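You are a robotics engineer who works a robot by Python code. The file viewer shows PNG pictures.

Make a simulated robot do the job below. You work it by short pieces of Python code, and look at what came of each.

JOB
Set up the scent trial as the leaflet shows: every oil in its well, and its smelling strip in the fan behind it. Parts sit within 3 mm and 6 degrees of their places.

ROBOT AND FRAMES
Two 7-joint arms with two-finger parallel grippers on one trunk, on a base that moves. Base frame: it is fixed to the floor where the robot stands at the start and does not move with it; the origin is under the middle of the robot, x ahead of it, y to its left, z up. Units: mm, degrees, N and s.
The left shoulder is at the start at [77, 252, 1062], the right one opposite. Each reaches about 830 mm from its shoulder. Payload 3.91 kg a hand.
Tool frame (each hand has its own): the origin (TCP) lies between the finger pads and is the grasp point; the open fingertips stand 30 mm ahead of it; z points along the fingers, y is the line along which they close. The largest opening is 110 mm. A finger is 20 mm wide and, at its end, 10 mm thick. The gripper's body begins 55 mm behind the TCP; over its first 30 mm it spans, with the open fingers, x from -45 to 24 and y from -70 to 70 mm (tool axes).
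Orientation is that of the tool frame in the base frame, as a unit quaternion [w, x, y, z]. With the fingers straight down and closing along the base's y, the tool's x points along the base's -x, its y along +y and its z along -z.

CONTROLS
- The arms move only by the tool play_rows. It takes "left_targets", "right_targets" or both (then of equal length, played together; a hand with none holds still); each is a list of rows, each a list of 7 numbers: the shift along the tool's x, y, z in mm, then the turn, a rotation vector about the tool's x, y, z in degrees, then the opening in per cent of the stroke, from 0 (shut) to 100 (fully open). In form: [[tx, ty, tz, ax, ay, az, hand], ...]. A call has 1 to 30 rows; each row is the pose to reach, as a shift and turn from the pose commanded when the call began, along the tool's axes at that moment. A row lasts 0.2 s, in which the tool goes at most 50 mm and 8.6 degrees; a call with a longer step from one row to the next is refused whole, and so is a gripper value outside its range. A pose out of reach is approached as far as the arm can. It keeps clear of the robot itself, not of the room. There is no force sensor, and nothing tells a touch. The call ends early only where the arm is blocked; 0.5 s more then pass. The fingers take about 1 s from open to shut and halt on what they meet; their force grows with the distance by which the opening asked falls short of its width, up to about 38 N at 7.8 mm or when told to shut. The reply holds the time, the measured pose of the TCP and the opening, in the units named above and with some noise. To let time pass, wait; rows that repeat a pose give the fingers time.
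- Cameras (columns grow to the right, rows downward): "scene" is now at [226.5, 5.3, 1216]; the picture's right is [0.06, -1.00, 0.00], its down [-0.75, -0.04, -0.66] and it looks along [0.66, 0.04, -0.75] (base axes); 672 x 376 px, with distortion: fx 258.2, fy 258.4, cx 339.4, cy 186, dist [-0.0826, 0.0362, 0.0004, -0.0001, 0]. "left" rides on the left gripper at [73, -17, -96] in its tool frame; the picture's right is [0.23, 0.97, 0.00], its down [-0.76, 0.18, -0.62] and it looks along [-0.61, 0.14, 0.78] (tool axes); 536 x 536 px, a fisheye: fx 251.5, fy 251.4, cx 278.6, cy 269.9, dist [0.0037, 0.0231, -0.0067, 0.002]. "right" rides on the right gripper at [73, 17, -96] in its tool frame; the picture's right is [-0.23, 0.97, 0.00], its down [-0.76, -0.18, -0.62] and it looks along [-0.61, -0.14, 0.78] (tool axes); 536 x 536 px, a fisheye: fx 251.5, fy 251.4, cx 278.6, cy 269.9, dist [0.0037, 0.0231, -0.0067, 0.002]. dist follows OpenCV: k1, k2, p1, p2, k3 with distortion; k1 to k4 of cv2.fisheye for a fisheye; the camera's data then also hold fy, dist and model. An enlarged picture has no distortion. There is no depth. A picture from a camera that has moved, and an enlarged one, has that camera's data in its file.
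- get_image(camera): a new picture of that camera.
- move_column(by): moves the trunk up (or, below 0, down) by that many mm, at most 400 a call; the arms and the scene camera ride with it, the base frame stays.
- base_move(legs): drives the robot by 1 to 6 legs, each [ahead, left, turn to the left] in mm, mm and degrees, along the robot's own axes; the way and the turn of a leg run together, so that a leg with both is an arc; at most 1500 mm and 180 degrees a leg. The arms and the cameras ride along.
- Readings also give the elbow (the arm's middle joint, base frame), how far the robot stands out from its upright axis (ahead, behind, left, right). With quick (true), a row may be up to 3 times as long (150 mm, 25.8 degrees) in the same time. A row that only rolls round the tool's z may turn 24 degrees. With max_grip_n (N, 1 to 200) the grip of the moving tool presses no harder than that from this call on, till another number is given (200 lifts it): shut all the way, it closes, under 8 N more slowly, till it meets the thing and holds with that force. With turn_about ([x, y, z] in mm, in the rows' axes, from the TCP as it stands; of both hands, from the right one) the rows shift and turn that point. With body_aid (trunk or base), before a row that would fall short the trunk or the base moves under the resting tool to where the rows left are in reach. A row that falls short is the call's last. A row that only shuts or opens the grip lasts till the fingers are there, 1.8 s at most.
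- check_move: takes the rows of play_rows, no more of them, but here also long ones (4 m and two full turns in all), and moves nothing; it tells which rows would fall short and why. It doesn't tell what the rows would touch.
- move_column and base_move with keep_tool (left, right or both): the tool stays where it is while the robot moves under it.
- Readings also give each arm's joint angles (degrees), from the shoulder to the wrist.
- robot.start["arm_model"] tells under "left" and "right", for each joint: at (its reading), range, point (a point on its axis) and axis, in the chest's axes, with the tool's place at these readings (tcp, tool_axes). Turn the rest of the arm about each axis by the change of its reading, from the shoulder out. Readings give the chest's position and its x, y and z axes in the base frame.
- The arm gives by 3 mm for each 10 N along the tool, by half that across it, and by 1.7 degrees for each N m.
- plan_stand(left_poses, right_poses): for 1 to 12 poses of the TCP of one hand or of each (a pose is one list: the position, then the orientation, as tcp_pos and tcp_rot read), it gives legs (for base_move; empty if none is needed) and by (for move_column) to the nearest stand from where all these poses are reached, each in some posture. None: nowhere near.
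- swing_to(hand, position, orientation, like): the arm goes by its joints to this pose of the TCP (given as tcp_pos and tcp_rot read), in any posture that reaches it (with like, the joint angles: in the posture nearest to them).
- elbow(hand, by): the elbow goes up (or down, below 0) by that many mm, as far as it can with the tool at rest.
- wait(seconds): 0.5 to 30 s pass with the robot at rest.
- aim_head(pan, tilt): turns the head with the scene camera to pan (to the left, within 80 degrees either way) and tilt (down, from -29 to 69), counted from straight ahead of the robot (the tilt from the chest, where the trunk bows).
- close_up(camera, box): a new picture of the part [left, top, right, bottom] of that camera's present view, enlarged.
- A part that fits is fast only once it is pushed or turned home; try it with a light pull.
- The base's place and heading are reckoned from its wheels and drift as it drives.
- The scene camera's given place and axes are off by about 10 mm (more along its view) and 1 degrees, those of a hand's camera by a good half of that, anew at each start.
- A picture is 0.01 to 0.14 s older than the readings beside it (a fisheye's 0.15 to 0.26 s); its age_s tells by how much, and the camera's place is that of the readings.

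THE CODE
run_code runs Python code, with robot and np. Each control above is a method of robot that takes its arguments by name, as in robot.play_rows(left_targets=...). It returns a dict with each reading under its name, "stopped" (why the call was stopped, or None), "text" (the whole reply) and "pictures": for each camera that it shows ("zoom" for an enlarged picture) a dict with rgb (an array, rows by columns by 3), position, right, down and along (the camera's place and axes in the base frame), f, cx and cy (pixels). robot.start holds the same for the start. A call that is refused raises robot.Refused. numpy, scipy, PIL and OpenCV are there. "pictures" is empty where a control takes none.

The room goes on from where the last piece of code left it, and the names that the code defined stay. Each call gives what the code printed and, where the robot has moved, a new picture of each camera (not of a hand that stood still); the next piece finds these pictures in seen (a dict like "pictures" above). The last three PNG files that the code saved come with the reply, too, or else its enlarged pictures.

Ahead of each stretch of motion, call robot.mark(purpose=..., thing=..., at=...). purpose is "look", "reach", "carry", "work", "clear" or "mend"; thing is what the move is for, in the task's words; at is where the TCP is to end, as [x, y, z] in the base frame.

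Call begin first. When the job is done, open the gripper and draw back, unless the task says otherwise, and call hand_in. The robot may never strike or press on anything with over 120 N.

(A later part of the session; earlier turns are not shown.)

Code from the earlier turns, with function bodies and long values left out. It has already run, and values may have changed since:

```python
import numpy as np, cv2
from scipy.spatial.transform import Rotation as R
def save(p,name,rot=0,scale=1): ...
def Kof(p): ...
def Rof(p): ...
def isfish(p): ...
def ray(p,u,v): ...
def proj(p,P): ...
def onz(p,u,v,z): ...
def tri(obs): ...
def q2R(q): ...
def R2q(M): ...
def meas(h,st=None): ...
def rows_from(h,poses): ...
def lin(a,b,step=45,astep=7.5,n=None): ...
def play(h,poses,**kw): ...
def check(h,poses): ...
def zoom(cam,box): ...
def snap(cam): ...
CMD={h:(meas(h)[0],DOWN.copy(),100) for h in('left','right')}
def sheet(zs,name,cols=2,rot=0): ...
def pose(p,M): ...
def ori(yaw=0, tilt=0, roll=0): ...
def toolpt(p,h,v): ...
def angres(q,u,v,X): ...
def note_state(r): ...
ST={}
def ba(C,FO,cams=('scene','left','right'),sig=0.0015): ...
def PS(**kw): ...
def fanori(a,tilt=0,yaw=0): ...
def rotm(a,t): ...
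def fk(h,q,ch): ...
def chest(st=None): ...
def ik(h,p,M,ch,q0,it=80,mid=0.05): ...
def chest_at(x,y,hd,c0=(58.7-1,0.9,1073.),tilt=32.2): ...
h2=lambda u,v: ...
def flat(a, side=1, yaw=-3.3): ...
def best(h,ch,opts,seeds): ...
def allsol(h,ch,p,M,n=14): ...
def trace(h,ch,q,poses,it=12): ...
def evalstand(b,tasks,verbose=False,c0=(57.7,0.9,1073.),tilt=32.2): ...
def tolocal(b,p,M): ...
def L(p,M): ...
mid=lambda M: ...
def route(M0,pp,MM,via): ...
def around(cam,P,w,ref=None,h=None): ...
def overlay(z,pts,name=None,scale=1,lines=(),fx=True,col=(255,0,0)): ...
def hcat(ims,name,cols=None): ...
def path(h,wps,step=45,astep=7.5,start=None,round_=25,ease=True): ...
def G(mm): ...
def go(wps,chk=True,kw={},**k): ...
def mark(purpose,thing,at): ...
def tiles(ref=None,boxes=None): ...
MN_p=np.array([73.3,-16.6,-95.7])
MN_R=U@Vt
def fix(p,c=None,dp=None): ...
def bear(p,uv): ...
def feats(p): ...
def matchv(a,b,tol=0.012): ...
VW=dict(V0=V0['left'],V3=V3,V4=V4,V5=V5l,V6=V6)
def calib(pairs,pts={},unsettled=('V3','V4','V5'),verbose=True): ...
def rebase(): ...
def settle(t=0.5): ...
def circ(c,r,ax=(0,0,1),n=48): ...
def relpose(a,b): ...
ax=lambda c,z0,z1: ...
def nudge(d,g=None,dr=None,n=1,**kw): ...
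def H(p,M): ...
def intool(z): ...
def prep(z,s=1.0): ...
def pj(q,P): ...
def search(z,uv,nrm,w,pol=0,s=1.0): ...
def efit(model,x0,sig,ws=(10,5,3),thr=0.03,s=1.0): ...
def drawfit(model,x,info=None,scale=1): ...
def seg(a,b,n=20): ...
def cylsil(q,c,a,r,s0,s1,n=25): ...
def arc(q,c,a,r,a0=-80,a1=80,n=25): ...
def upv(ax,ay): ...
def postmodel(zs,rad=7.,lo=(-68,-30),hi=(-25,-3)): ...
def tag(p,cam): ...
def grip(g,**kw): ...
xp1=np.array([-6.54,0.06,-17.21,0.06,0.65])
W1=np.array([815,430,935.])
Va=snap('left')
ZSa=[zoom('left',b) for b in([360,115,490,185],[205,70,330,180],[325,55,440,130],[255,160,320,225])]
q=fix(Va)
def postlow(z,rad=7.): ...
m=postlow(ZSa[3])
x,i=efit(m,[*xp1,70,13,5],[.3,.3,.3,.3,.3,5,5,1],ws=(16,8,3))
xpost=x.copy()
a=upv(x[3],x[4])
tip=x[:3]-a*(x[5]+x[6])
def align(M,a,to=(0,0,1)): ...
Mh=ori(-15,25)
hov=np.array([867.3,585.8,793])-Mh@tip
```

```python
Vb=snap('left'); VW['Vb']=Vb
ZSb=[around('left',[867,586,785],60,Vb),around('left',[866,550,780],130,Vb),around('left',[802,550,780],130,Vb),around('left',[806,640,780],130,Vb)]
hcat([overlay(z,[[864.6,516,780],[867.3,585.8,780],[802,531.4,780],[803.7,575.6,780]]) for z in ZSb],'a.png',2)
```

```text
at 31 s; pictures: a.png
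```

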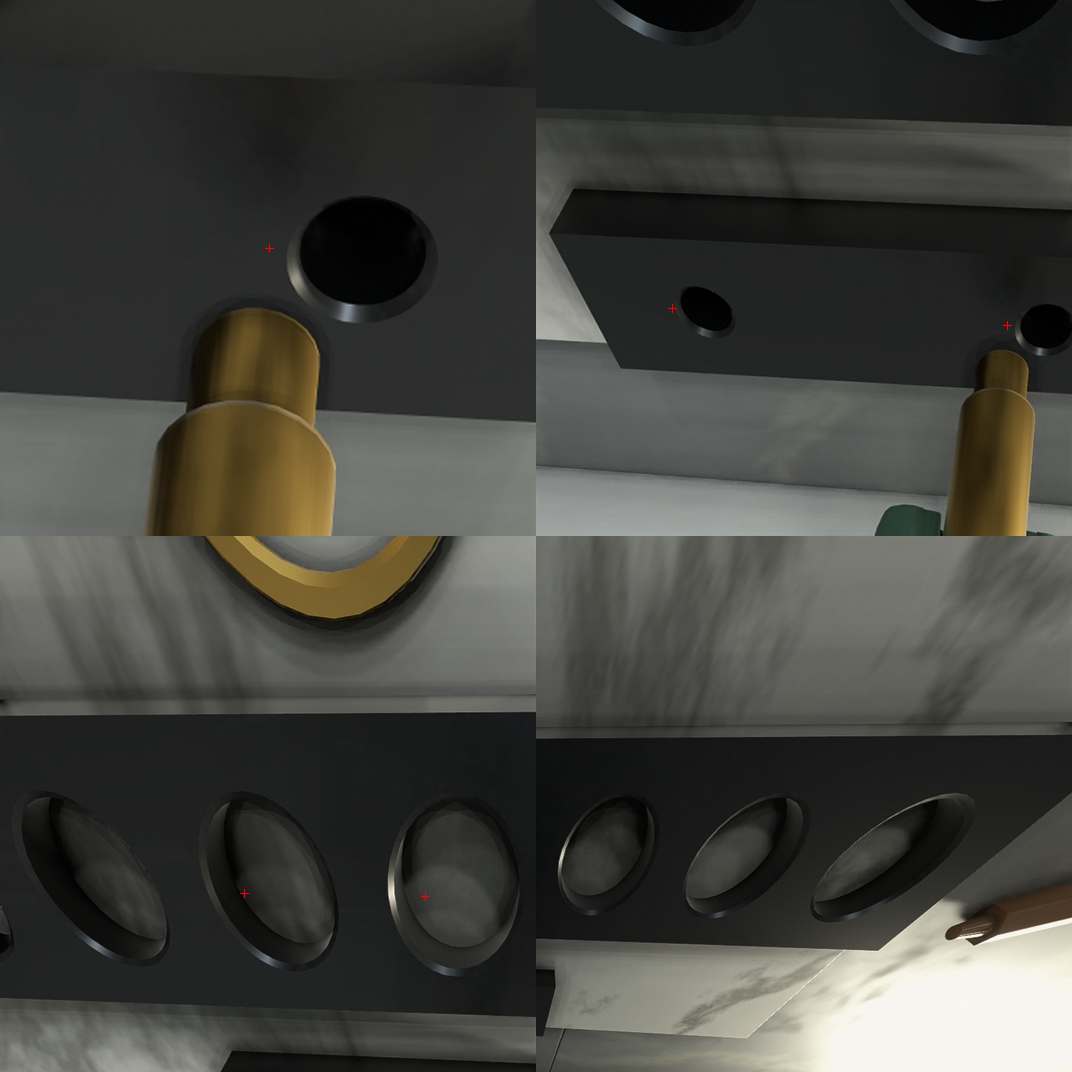

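```python
C2=dict(hR=[(ZSa[0],101,325),(ZSb[1],707-536,311)],hL=[(ZSa[0],331,287),(ZSb[0],362,259)],w5=[(ZSa[2],336,813-536),(ZSb[2],270,881-536)],w4=[(ZSa[0],208,88),(ZSb[2],455,884-536)],
  bc1=[(ZSa[0],25,372),(ZSb[1],621-536,367)],bc2=[(ZSa[0],33,293),(ZSb[1],549-536,233)])
for n,o in C2.items(): print(n,*tri([(fix(p),u,v) for p,u,v in o]))
def TS(x): return np.array(x[:3]),R.from_euler('zyx',[x[3],x[4],x[5]],degrees=True).as_matrix()
def standcurves(g):
    sh,sw,uw,hw,rh,rw,bu,bv,wu=g; cs={}
    for k,s in enumerate((1,-1)): cs['h%d'%k]=circ([0,s*sh/2,0],rh,n=24)[:-1]
    for k in range(8): cs['w%d'%(k+1)]=circ([-uw,(3.5-k)*sw,hw],rw,n=36)[:-1]
    cs['bback']=seg([bu,-bv+3,0],[bu,bv-3,0],24); cs['bfront']=seg([-bu,-bv+3,0],[-bu,bv-3,0],24)
    cs['bl']=seg([-bu+2,bv,0],[bu-2,bv,0],8); cs['br']=seg([-bu+2,-bv,0],[bu-2,-bv,0],8)
    cs['wback']=seg([-uw+wu,-170,hw],[-uw+wu,170,hw],60)
    return cs
def visible(q,P,pad=6):
    c=(P-q['position'])@Rof(q); uv=pj(q,P); return (c[:,2]>10)&(uv.min(1)>pad)&(uv.max(1)<536-pad)
def standmodel2(views,x0):
    sel=[]
    def curves(x):
        o,M=TS(x[9:15]); return {k:o+P@M.T for k,P in standcurves(x[:9]).items()}
    def qq(x,i,z): return fix(z,None,x[15+6*i:21+6*i])
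    cs=curves(x0)
    for i,zs in enumerate(views):
        for z in zs:
            for k,P in cs.items():
                v=visible(qq(x0,i,z),P)
                if v.sum()>=6: sel.append((i,z,k,v))
    def m(x):
        cs=curves(x); Q={}
        for i,z,k,v in sel:
            if id(z) not in Q: Q[id(z)]=qq(x,i,z)
        return [(z,Q[id(z)],cs[k][v],0) for i,z,k,v in sel]
    return m
```

```text
hR [872.01 518.57 771.7 ] [0.2, 0.2]
hL [875.57 593.26 770.4 ] [0.3, 0.3]
w5 [803.45 535.11 772.28] [1.1, 1.1]
w4 [842.77 569.16 668.24] [5.8, 5.8]
bc1 [887.   491.65 772.78] [0.1, 0.1]
bc2 [853.16 492.67 772.66] [0.1, 0.1]
at 31 s; pictures: none, as the robot has not moved
```

```python
views=[ZSa[:3],ZSb]
x0=np.r_[[74.8,46,69,0.5,6.5,16.8,17,64,22],[873.7,555.9,771.3,-2.6,0,0],np.zeros(12)]
m=standmodel2(views,x0)
sig=np.r_[[2,2,3,3,1,2,2,3,3],[5,5,5,2,.3,.3],[1,1,1,.2,.2,.2]*2]
x,i=efit(m,x0,sig,ws=(18,12,8,4,3),thr=0.02); print(x[:9],x[9:15],x[15:],i['med'],i['n'],i['sd'][:15],sep='\n')
hcat(drawfit(m,x),'a.png',3)
```

```text
[73.16 46.16 66.23 -1.12  5.03 15.29 16.78 63.02 15.  ]
[871.94 556.17 774.19  -2.04   0.05   0.03]
[-1.33  0.32  1.01  0.25 -0.18  0.1   1.42 -0.32 -1.12 -0.13  0.18  0.06]
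0.23538204307324564
806
[0.55 0.35 0.5  0.19 0.04 0.11 0.13 0.48 0.12 1.25 0.77 1.48 0.14 0.17 0.13]
at 31 s; pictures: a.png
```

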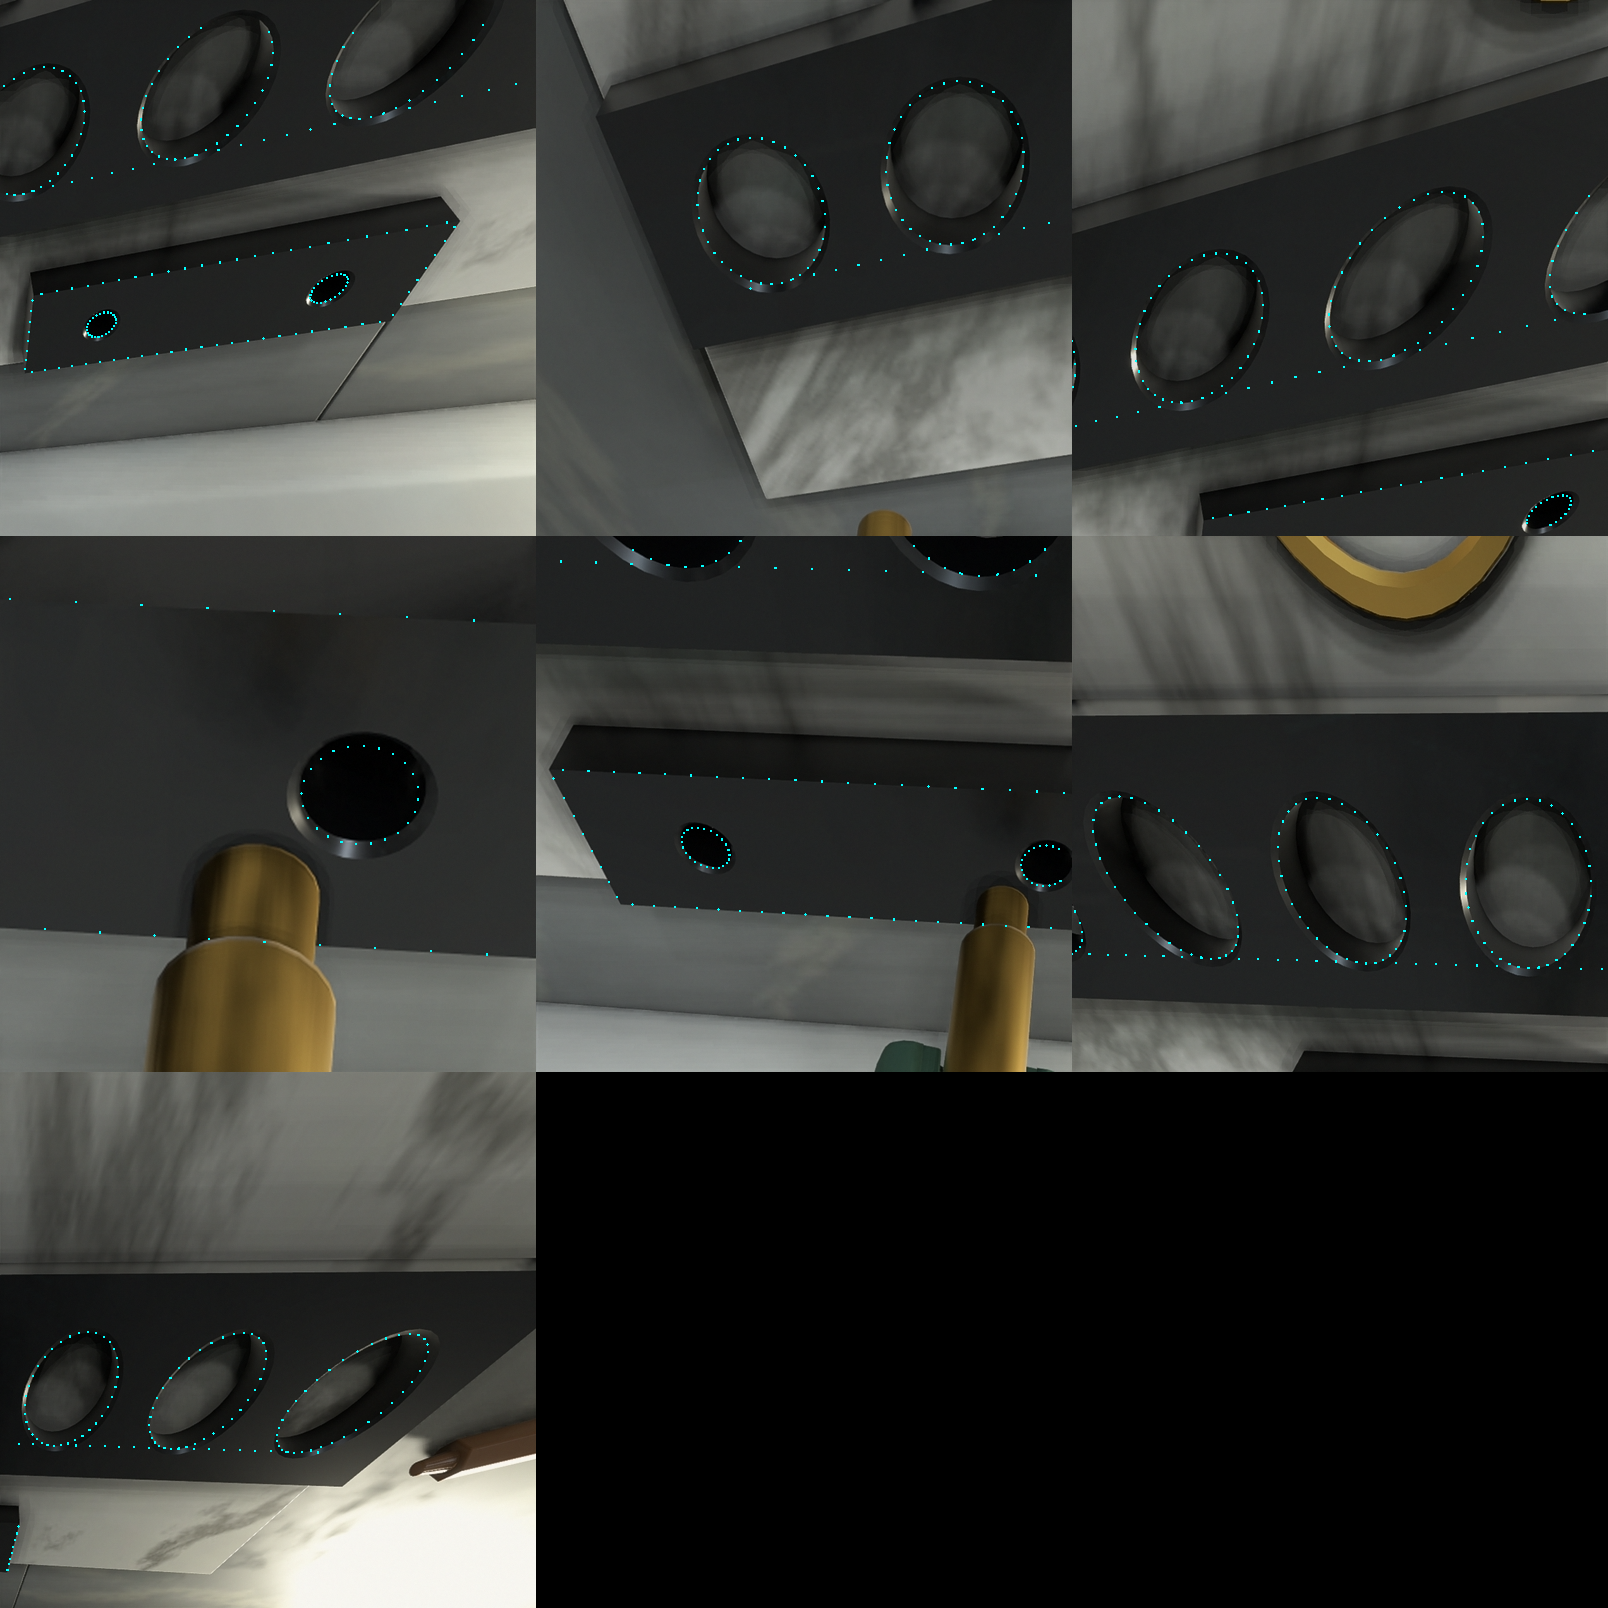

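```python
def readings(v):
    P,M=meas('left',v['st']); w=dict(v); w['pose']=(P,M); q=fix(w,np.zeros(6)); Mc=Rof(v)@MN_R.T; Pc=v['position']-Mc@MN_p
    Pf,Mf=fk('left',v['st']['left_joint angles'],chest(v['st']))[:2]; p0,M0=v['pose']
    return np.array([np.r_[p-p0,R.from_matrix(Mx@M0.T).as_rotvec(degrees=True)] for p,Mx in((P,M),(Pc,Mc),(Pf,Mf))])
print(readings(Va),readings(Vb),sep='\n')
def standcurves(g):
    sh,sw,uw,hw,rh,rw,bu,bv,wu=g; cs={}
    far=lambda c,r,n,a=75:np.array(c)+r*np.c_[np.cos(np.radians(np.linspace(-a,a,n))),np.sin(np.radians(np.linspace(-a,a,n))),np.zeros(n)]
    for k,s in enumerate((1,-1)): cs['h%d'%k]=circ([0,s*sh/2,0],rh,n=24)[:-1]; cs['hi%d'%k]=far([0,s*sh/2,-1.0],rh-1.0,12)
    for k in range(8): cs['w%d'%(k+1)]=circ([-uw,(3.5-k)*sw,hw],rw,n=36)[:-1]; cs['wi%d'%(k+1)]=far([-uw,(3.5-k)*sw,hw-1.3],rw-1.3,14,50)
    cs['bback']=seg([bu,-bv+3,0],[bu,bv-3,0],24); cs['bfront']=seg([-bu,-bv+3,0],[-bu,bv-3,0],24)
    cs['bl']=seg([-bu+2,bv,0],[bu-2,bv,0],8); cs['br']=seg([-bu+2,-bv,0],[bu-2,-bv,0],8)
    cs['wback']=seg([-uw+wu,-170,hw],[-uw+wu,170,hw],60); cs['wfront']=seg([-uw-wu,-170,hw],[-uw-wu,170,hw],60)
    return cs
x0=x.copy(); x0[3]=0; x0[4]=6.3; x0[5]=16.6; x0[8]=25
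m=standmodel2(views,x0); x,i=efit(m,x0,sig,ws=(6,4,2.5,2),thr=0.02); print(x[:9],x[9:15],x[15:],i['med'],i['n'],sep='\n')
hcat(drawfit(m,x),'a.png',4)
```

```text
[[-1.5   2.5   3.    0.33 -0.32 -0.  ]
 [-0.18  3.58  1.09  0.28 -0.29  0.12]
 [ 0.57  1.98  1.81  0.27 -0.31 -0.02]]
[[ 0.23 -2.21 -0.71  0.06 -0.05 -0.17]
 [ 1.4  -0.62 -1.01  0.11 -0.15 -0.04]
 [ 0.65 -1.95 -0.78  0.08 -0.07 -0.08]]
[73.8  46.33 66.32 -0.05  6.41 16.6  16.83 63.11 26.33]
[872.28 556.21 773.8   -2.01   0.03   0.06]
[-1.37  0.11  1.12  0.23 -0.17  0.1   1.47 -0.11 -1.2  -0.12  0.18  0.05]
0.15078230432554401
1214
at 31 s; pictures: none, as the robot has not moved
```

```python
GS=x[:9].copy(); xs2=x.copy()
def standfit(zs,T0,scale,ws=(8,4,2.5),hide=None,sig=[4,4,4,.5,.5,.5]):
    """pose of the holder in the frame in which the pictures' commanded poses are true"""
    cs={k:P*scale for k,P in standcurves(GS).items()}; Q=[fix(z) for z in zs]; o,M=TS(T0); sel=[]
    for z,q in zip(zs,Q):
        for k,P in cs.items():
            v=visible(q,o+P@M.T)
            if hide: v&=~hide(k,z,q,o+P@M.T)
            if v.sum()>=6: sel.append((z,q,P[v]))
    def m(x):
        o,M=TS(x); return [(z,q,o+P@M.T,0) for z,q,P in sel]
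    x,i=efit(m,T0,sig,ws=ws,thr=0.02); return x,i,m
SC=0.99
# start value for view b
dp=xs2[21:27]; Pb=ZSb[0]['pose'][0]; Rd=R.from_rotvec(dp[3:],degrees=True).as_matrix(); o,M=TS(xs2[9:15]); o=Pb+Rd.T@(o-Pb-dp[:3]); M=Rd.T@M; cam=fix(ZSb[0])['position']
T0=np.r_[cam+(o-cam)*SC,R.from_matrix(M).as_euler('zyx',degrees=True)]
Tb,i,m=standfit(ZSb,T0,SC,ws=(4,2.5)); print(Tb,i['med'],i['n'])
def spt(T,v): o,M=TS(T); return o+M@np.array(v,float)
mp=postlow(ZSb[0]); xq,i=efit(mp,xpost,[.3,.3,.3,.3,.3,.3,.3,.1],ws=(6,3)); print(xq,i['med'])
a=upv(*xq[3:5]); tip=xq[:3]-a*(xq[5]+xq[6]); P,M,_=CMD['left']
hole=spt(Tb,[0,GS[0]*SC/2,0]); print('tip',tip,P+M@tip,'hole',hole,'post axis',M@a,'stand up',TS(Tb)[1][:,2])
hcat(drawfit(m,Tb),'b.png',2)
```

```text
[869.94 556.9  776.31  -2.07  -0.14   0.18] 0.1656565200536407 618
[ -7.1    0.02 -16.9   -0.29  -0.08  71.27  12.03   5.01] 0.30122929898206435
tip [28.01  0.4  58.65] [867.29 585.76 792.82] hole [871.26 593.41 776.43] post axis [-0. -0.  1.] stand up [-0. -0.  1.]
at 31 s; pictures: b.png
```

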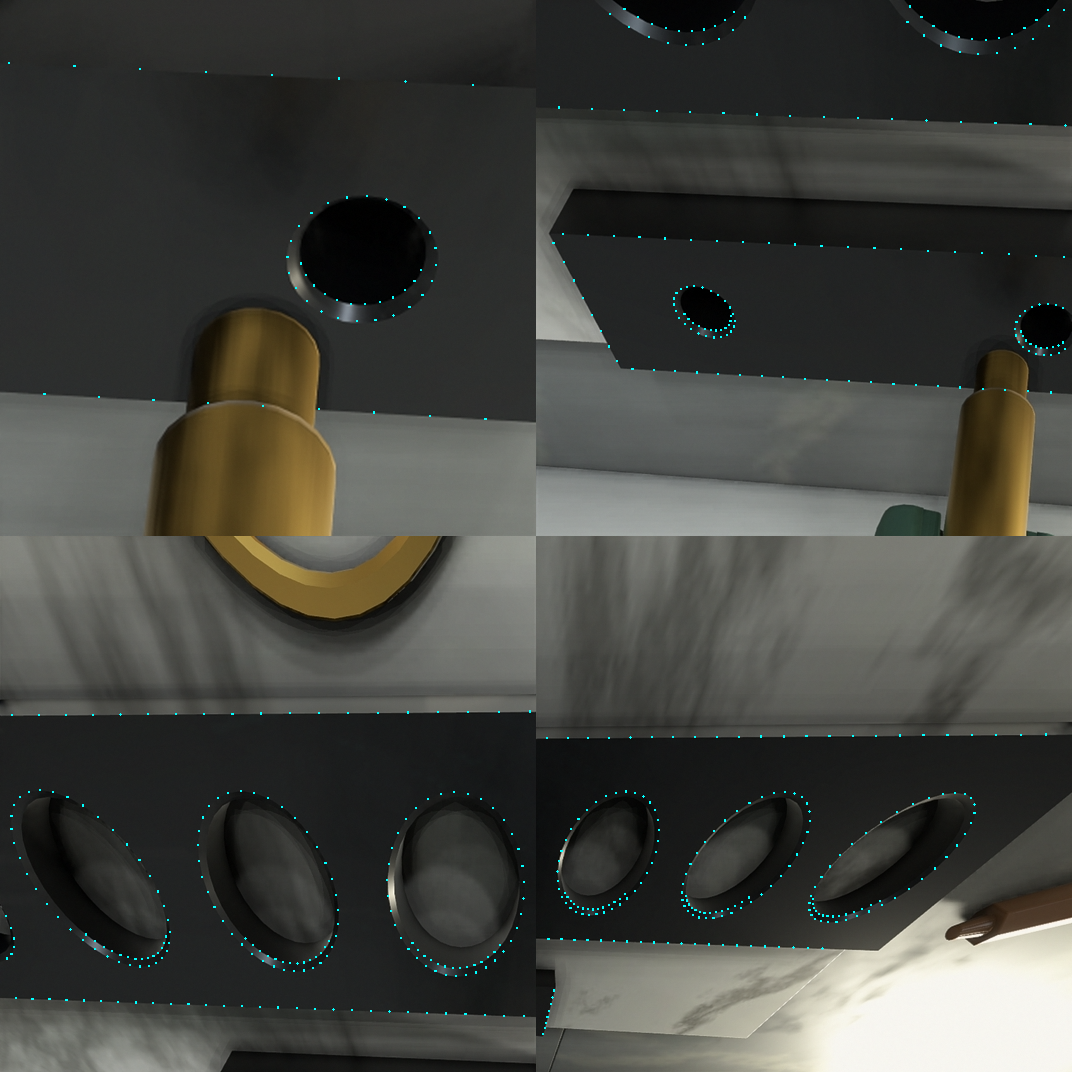

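```python
def standshots(T,ys=(0,-95,95)):
    ref=snap('left'); P=CMD['left'][0]; o,M=TS(T); v0=(M.T@(P-o))[1]
    return [around('left',spt(T,[0,0,0]),130,ref)]+[around('left',spt(T,[-66,np.clip(v0+d,-150,150),0]),130,ref) for d in(-50,50)]
d=hole+[0,0,4]-(P+M@tip); mark('carry','post',P+d); nudge(d,n=2)
def postcheck(T,side,tip):
    zs=standshots(T); T,i,m=standfit(zs,T,SC); P,M,_=CMD['left']; hole=spt(T,[0,side*GS[0]*SC/2,0]); z=around('left',hole+[0,0,5],60)
    print(T,i['med'],i['n'],'hole - tip',hole-(P+M@tip)); overlay(z,[hole],'a.png',lines=[circ(hole,GS[4]*SC)]); return T,hole,z
Tb,hole,z=postcheck(Tb,1,tip)
```

```text
left t 31.4 pos [869.1 590.6 849.3] err [-2.63 -2.27  3.88] rot err [-0.19 -0.02 -0.1 ] gap 12.8 J [66.6, 115.7, -97.7, 101.5, 91.6, -13.7, 20.1]
[871.32 553.98 775.95  -2.08  -0.1    0.13] 0.18410998794323966 648 hole - tip [ 1.39 -2.93 -4.4 ]
at 31 s; pictures: scene, left, a.png
```

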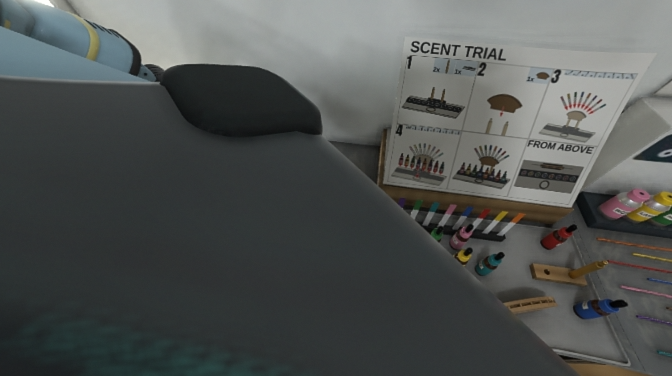

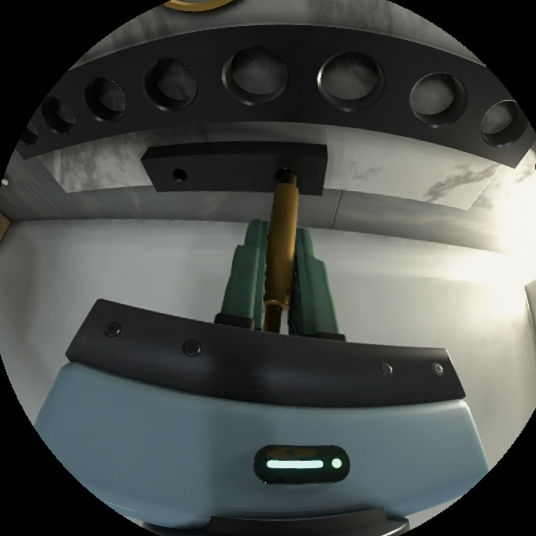

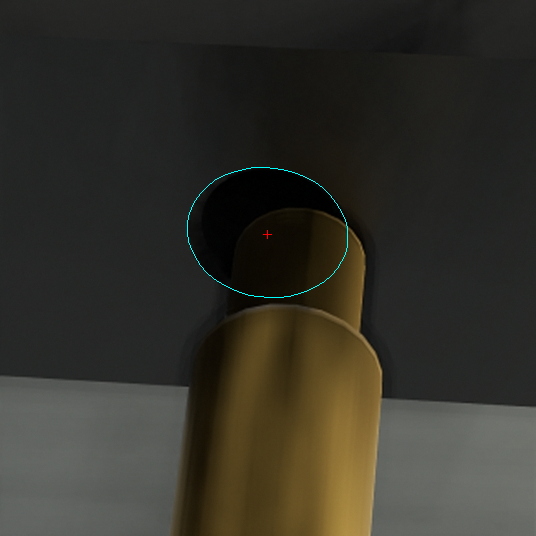

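```python
Tb,hole,z=postcheck(Tb,1,tip); print(readings(z))
settle(0.6)
Tb,hole,z=postcheck(Tb,1,tip); print(readings(z),ST['chest position'],ST['robot x, y, heading'],ST['left_joint angles'])
```

```text
[871.31 553.96 775.92  -2.08  -0.06   0.14] 0.194857903747077 665 hole - tip [ 1.38 -2.94 -4.43]
[[-2.63 -2.27  3.88 -0.19 -0.02 -0.1 ]
 [-3.06 -1.22  3.49 -0.2  -0.12  0.09]
 [-2.6  -2.21  5.01 -0.2  -0.14  0.05]]
settled [869.2 590.7 849.3] err [-2.53 -2.17  3.88] [-0.19 -0.02 -0.1 ] gap 12.8
[871.16 553.8  775.8   -2.12  -0.1    0.31] 0.1978173861964919 663 hole - tip [ 1.26 -3.11 -4.43]
[[-2.53 -2.17  3.88 -0.19 -0.02 -0.1 ]
 [-3.   -1.13  3.52 -0.21 -0.08  0.09]
 [-3.06 -2.56  4.56 -0.17 -0.01 -0.08]] [240.8, 219.5, 1183.7] [217.0, 244.7, -45.9] [66.6, 115.7, -97.7, 101.6, 91.6, -13.8, 20.0]
at 32 s; pictures: scene, a.png
```

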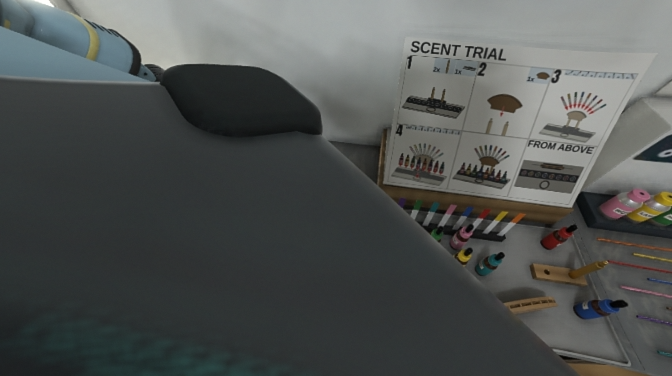

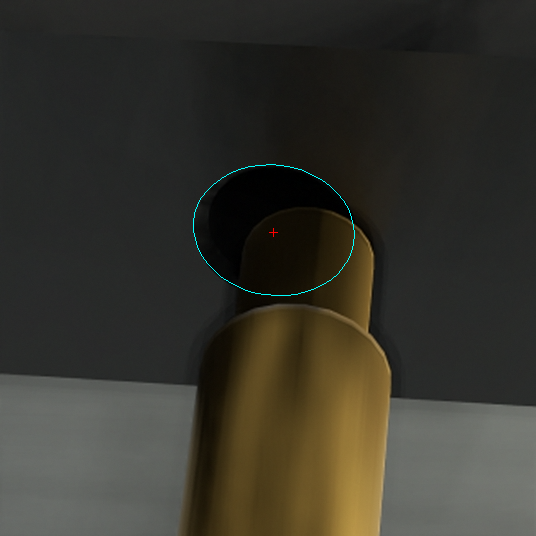

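```python
HIST=[]
def rec(T,z): HIST.append((CMD['left'][0].copy(),np.array(T),readings(z)[0],list(ST['left_joint angles'])))
rec(Tb,z)
nudge([1.26,-3.1,-1.5]); Tb,hole,z=postcheck(Tb,1,tip); rec(Tb,z)
```

```text
left t 32.6 pos [869.3 590.2 849.3] err [-3.69  0.43  5.38] rot err [ 0.15 -0.06 -0.03] gap 12.8 J [66.0, 115.5, -97.1, 101.7, 89.8, -14.1, 22.0]
[872.34 550.69 774.52  -2.17  -0.13   0.02] 0.18767787529768545 641 hole - tip [ 1.21 -3.12 -4.4 ]
at 33 s; pictures: scene, a.png
```

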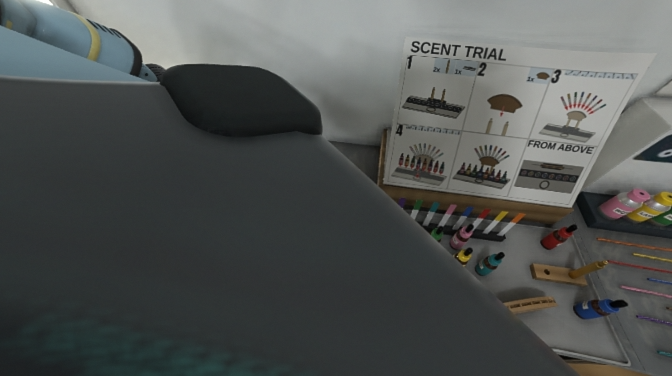

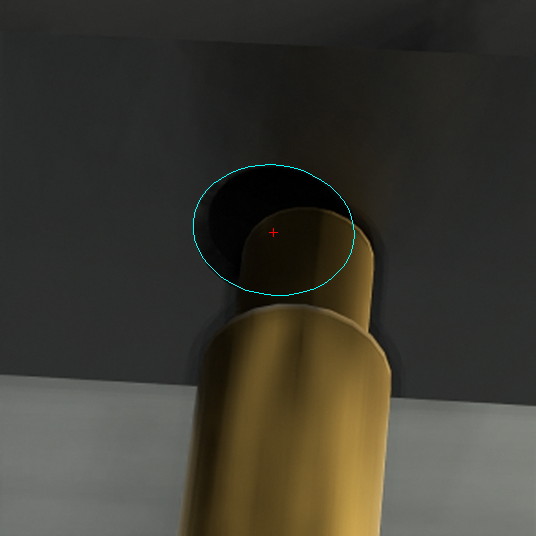

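```python
print(GS*0.95)
cam=fix(z)['position']; Tb[:3]=cam+(Tb[:3]-cam)*0.95/0.99; SC=0.95
Tb,hole,z=postcheck(Tb,1,tip)
mp=postlow(z); xq2,i=efit(mp,xq,[.3,.3,.3,.3,.3,.3,.3,.1],ws=(6,3)); print(xq2,i['med'])
print('reading-based holder',Tb[:3]+readings(z)[:,:3].mean(0))
```

```text
[70.11 44.01 63.   -0.05  6.09 15.77 15.99 59.96 25.01]
[868.01 552.73 779.48  -2.19  -0.11   0.02] 0.1840672233691489 649 hole - tip [-3.17 -2.55  0.56]
[ -6.99   0.54 -16.97   0.18  -0.12  71.25  12.03   5.09] 0.25358428732563376
reading-based holder [864.41 553.26 785.06]
at 33 s; pictures: a.png
```

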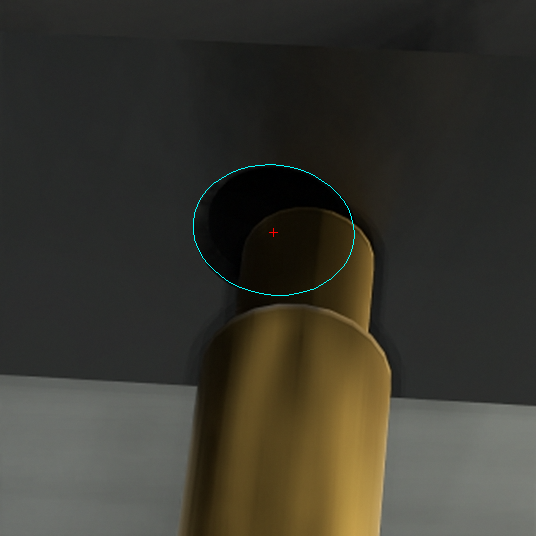

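```python
GS=np.array([70,44,63,0,6.09,15.77,16,60,25.]); SC=1.0
P,M,_=CMD['left']; camt=intool(z)['position']; tw=P+M@tip; cw=P+M@camt
k=(hole[2]+0.7-cw[2])/(tw[2]-cw[2]); tip=camt+(tip-camt)*k; print(k,tip,hole-(P+M@tip))
d=hole-(P+M@tip); d[2]=3; e=readings(z)[:,:3].mean(0); tgt=P+e+d
mark('mend','post',tgt)
play('left',[(P+e*[.5,.5,1]+[0,0,2],M,0),(tgt,M,0)]); settle(); Tb[:3]+=e
Tb,hole,z=postcheck(Tb,1,tip); rec(Tb,z)
```

```text
0.989375672252369 [28.5   0.22 57.02] [-2.03 -2.67 -0.7 ]
left t 33.4 pos [866.1 586.3 852.6] err [-1.26 -1.33  0.1 ] rot err [ 0.05 -0.16 -0.16] gap 12.8 J [65.4, 116.5, -96.6, 103.4, 87.1, -13.8, 24.9]
settled [866.1 586.4 852.4] err [-1.26 -1.23 -0.1 ] [ 0.06 -0.05 -0.17] gap 12.8
[866.64 553.95 784.68  -2.09  -0.09   0.07] 0.23520583980741153 665 hole - tip [ 2.17  0.64 -4.04]
at 34 s; pictures: scene, left, a.png
```

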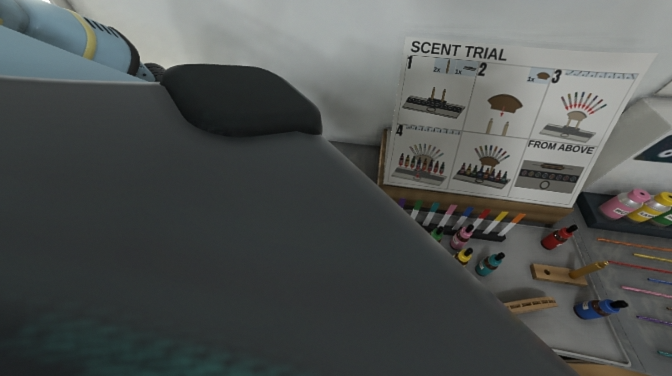

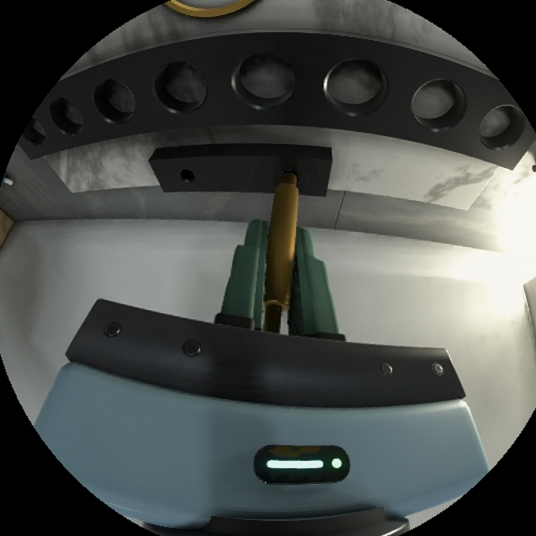

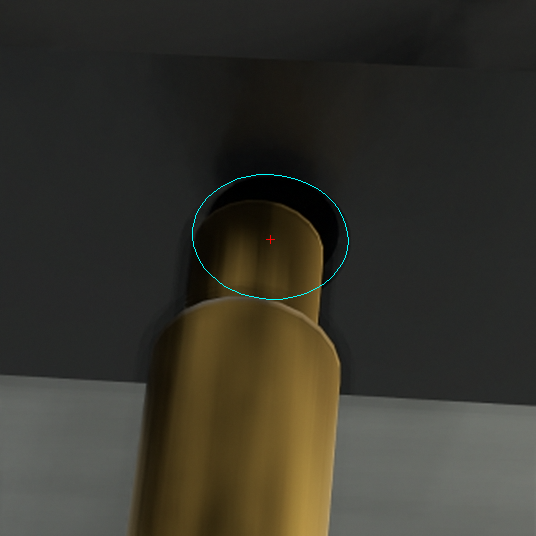

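```python
mp=postlow(z); xq3,i=efit(mp,xq,[.3,.3,.3,.3,.3,.05,.05,.05],ws=(6,3)); print(xq3,i['med'])
def tipof(xq,k=0.9894):
    a=upv(*xq[3:5]); t=xq[:3]-a*(xq[5]+xq[6]); return camt+(t-camt)*k
print(tipof(xq),tipof(xq2),tipof(xq3))
tip=tipof(xq3); P,M,_=CMD['left']; d=hole-(P+M@tip); print(d)
mark('carry','post',P+d+[0,0,-6])
play('left',[(P+[d[0],d[1],-1],M,0),(P+[d[0],d[1],-4],M,0),(P+[d[0],d[1],-7],M,0),(P+[d[0],d[1],-10],M,0)]); settle()
Tb,hole,z=postcheck(Tb,1,tip); rec(Tb,z)
```

```text
[ -7.03   0.59 -16.85   0.15  -0.12  71.27  12.04   5.08] 0.24100727519569778
[28.5   0.22 57.03] [28.54  0.12 56.96] [28.51  0.21 57.12]
[ 2.14  0.66 -3.95]
left t 34.9 pos [868.6 588.4 845.2] err [-0.91  0.11  2.7 ] rot err [-0.04  0.07 -0.19] gap 12.8 J [65.3, 115.1, -97.3, 101.9, 87.5, -13.0, 24.5]
settled [868.7 588.4 845.2] err [-0.81  0.11  2.7 ] [-0.04  0.07 -0.19] gap 12.8
[865.94 553.9  783.29  -2.08  -0.23   0.06] 0.21330616675758915 631 hole - tip [-0.7  -0.06  4.65]
at 35 s; pictures: scene, left, a.png
```

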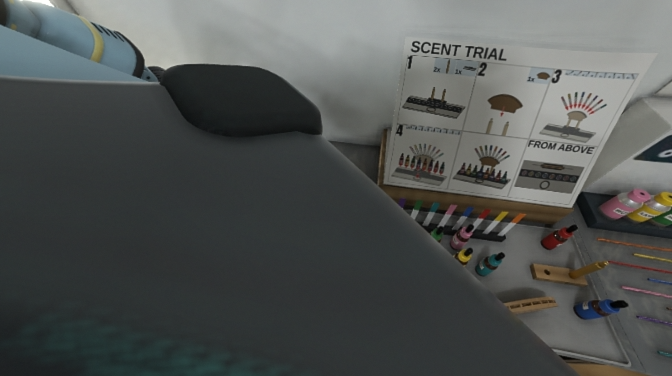

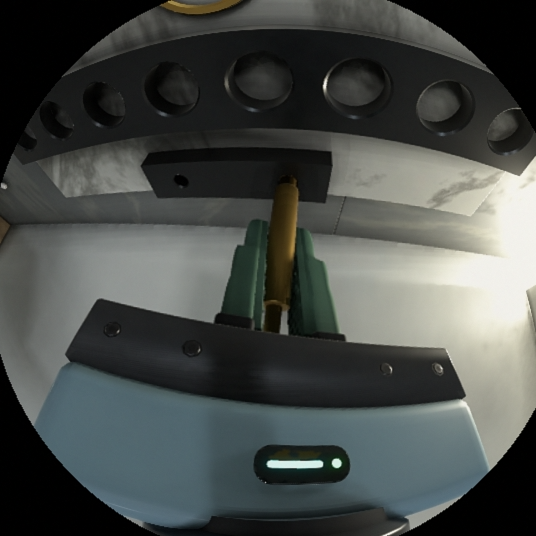

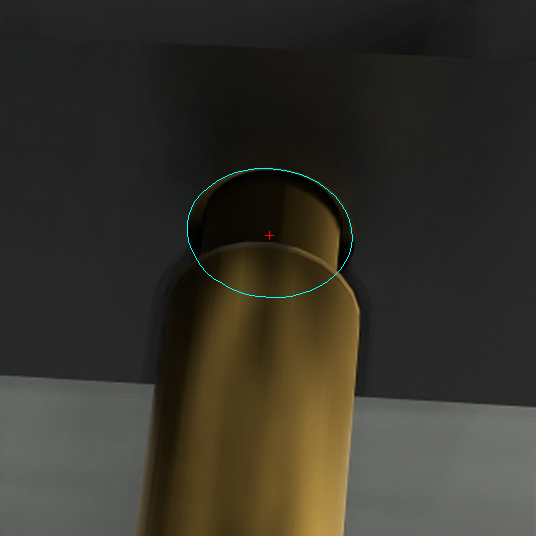

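```python
P,M,_=CMD['left']; mark('work','post',P+[-.5,0,-8])
play('left',[(P+[-.5,0,-dz],M,0) for dz in(4,8,11,13)]); settle()
Tb,hole,z=postcheck(Tb,1,tip); rec(Tb,z)
```

```text
left t 36.5 pos [867.8 586.9 836.1] err [-1.21 -1.39  6.6 ] rot err [ 0.04 -0.05 -0.05] gap 12.8 J [64.8, 113.9, -98.1, 101.2, 85.4, -11.8, 26.9]
settled [867.8 586.9 836.1] err [-1.21 -1.39  6.6 ] [ 0.01 -0.05  0.06] gap 12.8
[865.44 553.77 777.96  -2.16  -0.11   0.08] 0.26421570691816837 542 hole - tip [-0.66 -0.19 12.33]
at 37 s; pictures: scene, left, a.png
```

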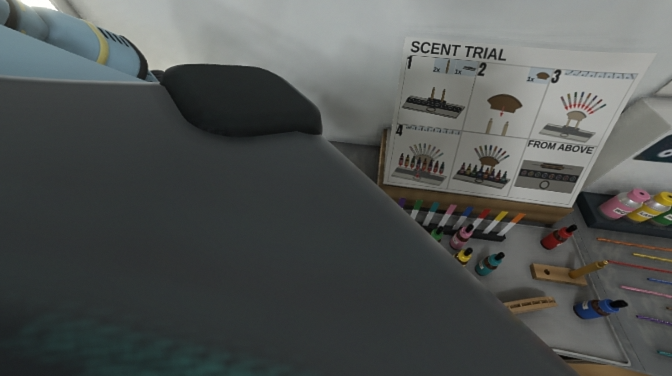

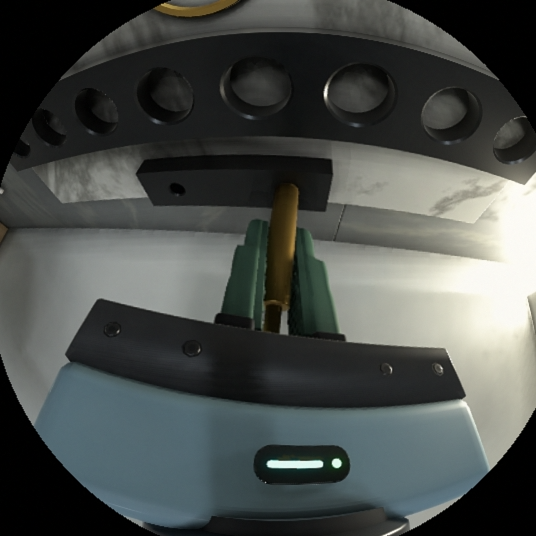

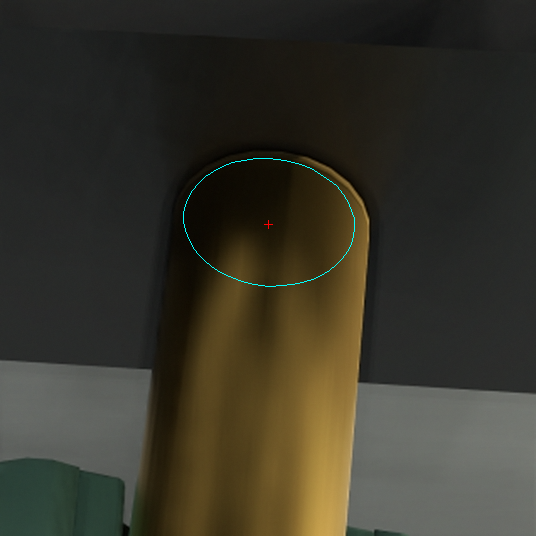

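```python
P,M,_=CMD['left']; mark('work','post',P+[0,0,9.2])
play('left',[(P+[0,0,dz],M,0) for dz in(5,9.2)]); settle()
Tb,hole,z=postcheck(Tb,1,tip); rec(Tb,z)
```

```text
left t 37.7 pos [867.9 586.9 836.1] err [-1.11 -1.39 -2.6 ] rot err [-0.06  0.08 -0.08] gap 12.8 J [64.8, 114.1, -97.9, 101.4, 85.9, -11.9, 26.4]
settled [867.7 587.9 840.4] err [-1.31 -0.39  1.7 ] [ 0.16  0.05 -0.03] gap 12.8
[865.47 552.98 778.7   -1.96   2.33   0.98] 0.9729818802330614 419 hole - tip [-0.75 -0.98  4.38]
at 38 s; pictures: scene, left, a.png
```

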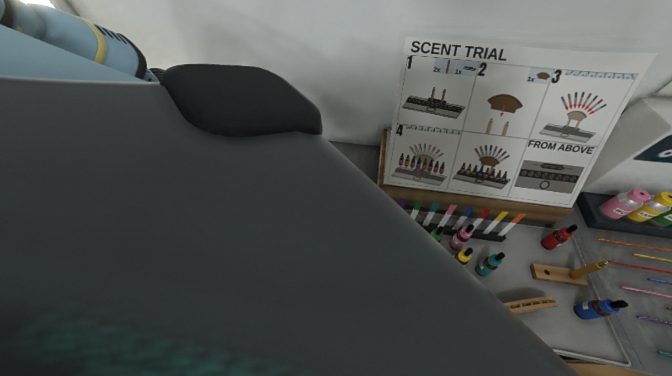

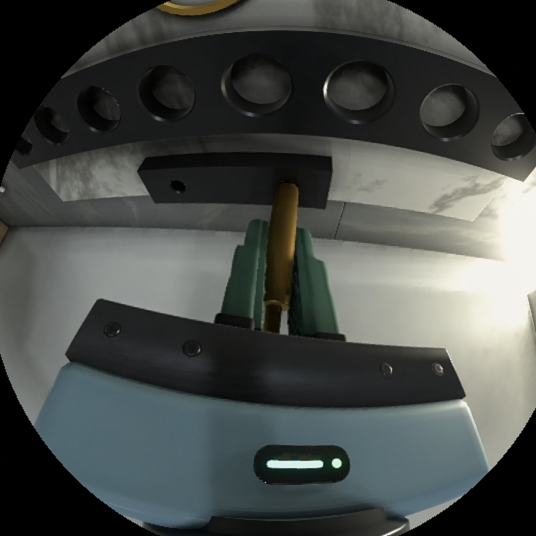

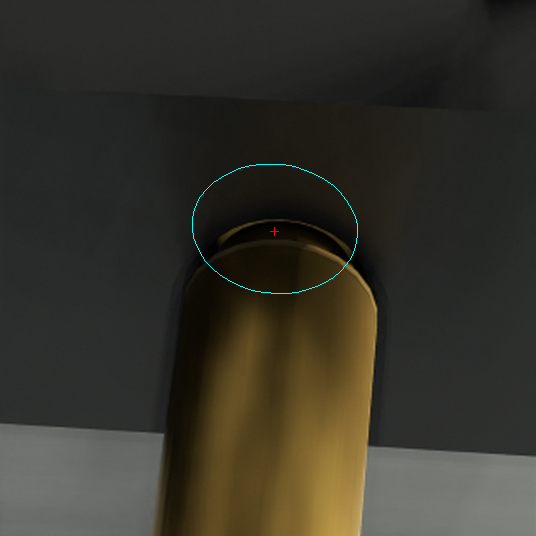

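```python
Tb=np.array([866,553.9,784.5,-2.1,-.1,.07]); Tb,hole,z=postcheck(Tb,1,tip); HIST.pop(); rec(Tb,z)
for h in HIST: print(h[0],h[1][:3],h[2][:3])
```

```text
[865.22 553.76 784.83  -2.09  -0.28   0.1 ] 0.22846102456751177 616 hole - tip [-0.92 -0.2  10.02]
[871.73 592.87 845.42] [871.16 553.8  775.8 ] [-2.53 -2.17  3.88]
[872.99 589.77 843.92] [872.34 550.69 774.52] [-3.69  0.43  5.38]
[867.36 587.63 852.5 ] [866.64 553.95 784.68] [-1.26 -1.23 -0.1 ]
[869.51 588.29 842.5 ] [865.94 553.9  783.29] [-0.81  0.11  2.7 ]
[869.01 588.29 829.5 ] [865.44 553.77 777.96] [-1.21 -1.39  6.6 ]
[869.01 588.29 838.7 ] [865.22 553.76 784.83] [-1.31 -0.39  1.7 ]
at 38 s; pictures: a.png
```

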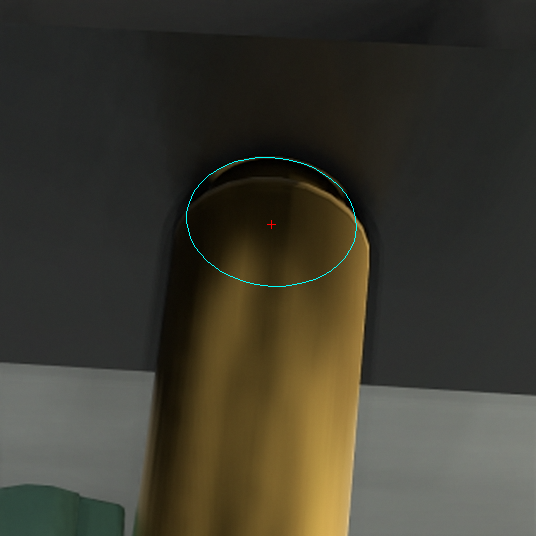

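```python
P,M,_=CMD['left']; P=P+[-.7,-.1,0]; seat=P+[0,0,-2.35]; mark('work','post',seat)
play('left',[(seat+[0,0,dz],M,0) for dz in(-3,-8,-11.5,-11.5,-5,1.6)]); settle(0.6)
Tb,hole,z=postcheck(Tb,1,tip); rec(Tb,z)
```

```text
left t 39.6 pos [867.5 587.1 836.6] err [-0.81 -1.09 -1.35] rot err [ 0.13 -0.18 -0.03] gap 12.8 J [64.1, 114.2, -97.7, 101.5, 84.7, -11.4, 27.7]
settled [867.5 587.1 836.6] err [-0.81 -1.09 -1.35] [ 0.13 -0.18 -0.03] gap 12.8
[864.69 553.73 786.33  -2.09   0.03   0.11] 0.22055325394522973 611 hole - tip [-0.75 -0.13 12.27]
at 40 s; pictures: scene, left, a.png
```

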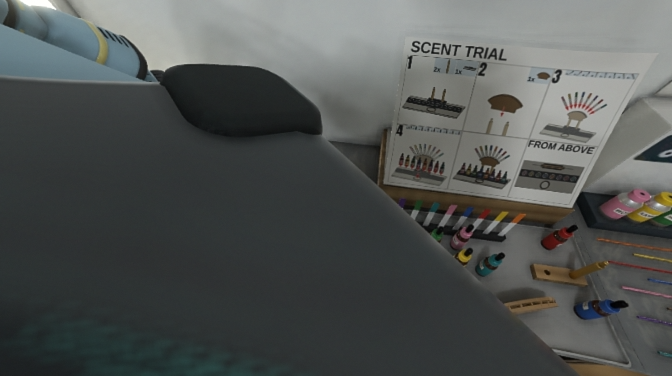

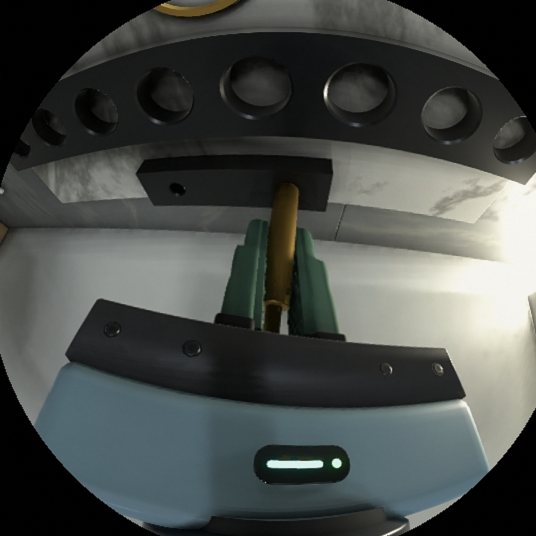

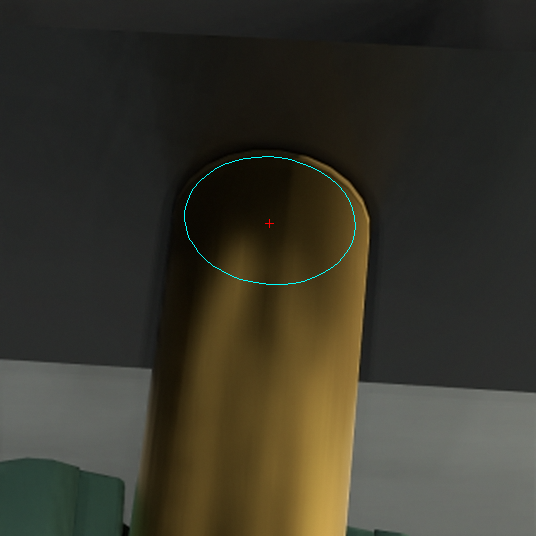

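```python
P,M,_=CMD['left']; P=P+[0,0,-1.6]; TW=np.array([865.3,553.8,784.7,-2.1,-.1,.08])
mark('clear','post',P-M[:,2]*70)
play('left',[(P,M,G(30))])
Mp=ori(-70,25); g2=np.array([578.6,-275.8,828.6]); B2=g2-Mp[:,2]*60
go([(P-M[:,2]*45+[0,0,10],M,G(30)),([825,480,935],ori(-25,25),G(30))],round_=30,ease=True) if False else None
mark('reach','post',B2)
go([(P-M[:,2]*45+[0,0,12],M,G(30)),([815,450,940],ori(-28,25),G(30)),([800,300,950],ori(-40,25),G(30)),([715,50,960],ori(-60,25),G(30)),(B2-Mp[:,2]*55,Mp,G(30)),(B2,Mp,G(30))],round_=50); settle()
def postworld(z,top):
    q=fix(z)
    def m(x):
        c=x[:3]; a=np.array([0,0,1.]); o=[(z,q,s,0) for s in cylsil(q,c,a,7.,-45,-2)]
        o+=[(z,q,arc(q,c,a,7.,100,130,6),0),(z,q,arc(q,c,a,7.,-130,-100,6),0),(z,q,arc(q,c+[0,0,12],a,3.2,120,240,12),0)]
        return o
    return m
z=around('left',[578.6,-275.8,828],110); zp2=z
overlay(z,[],'a.png',lines=[circ([578.6,-275.8,847],7),circ([578.6,-275.8,859],3.2)])
```

```text
left t 40.9 pos [865.4 588.3 835.7] err [-2.91  0.11 -0.65] rot err [ 0.02 -0.19 -0.07] gap 29.9 J [64.1, 114.3, -98.0, 101.7, 84.4, -11.0, 27.9]
left t 46.0 pos [ 570.4 -251.6  882.1] err [ 0.47  0.37 -0.88] rot err [-0.03 -0.03  0.18] gap 29.9 J [88.6, -4.9, -73.1, 60.9, 44.5, -73.7, 38.7]
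settled [ 570.7 -251.5  881.8] err [ 0.77  0.47 -1.18] [-0.14  0.01  0.1 ] gap 29.9
at 46 s; pictures: scene, left, a.png
```

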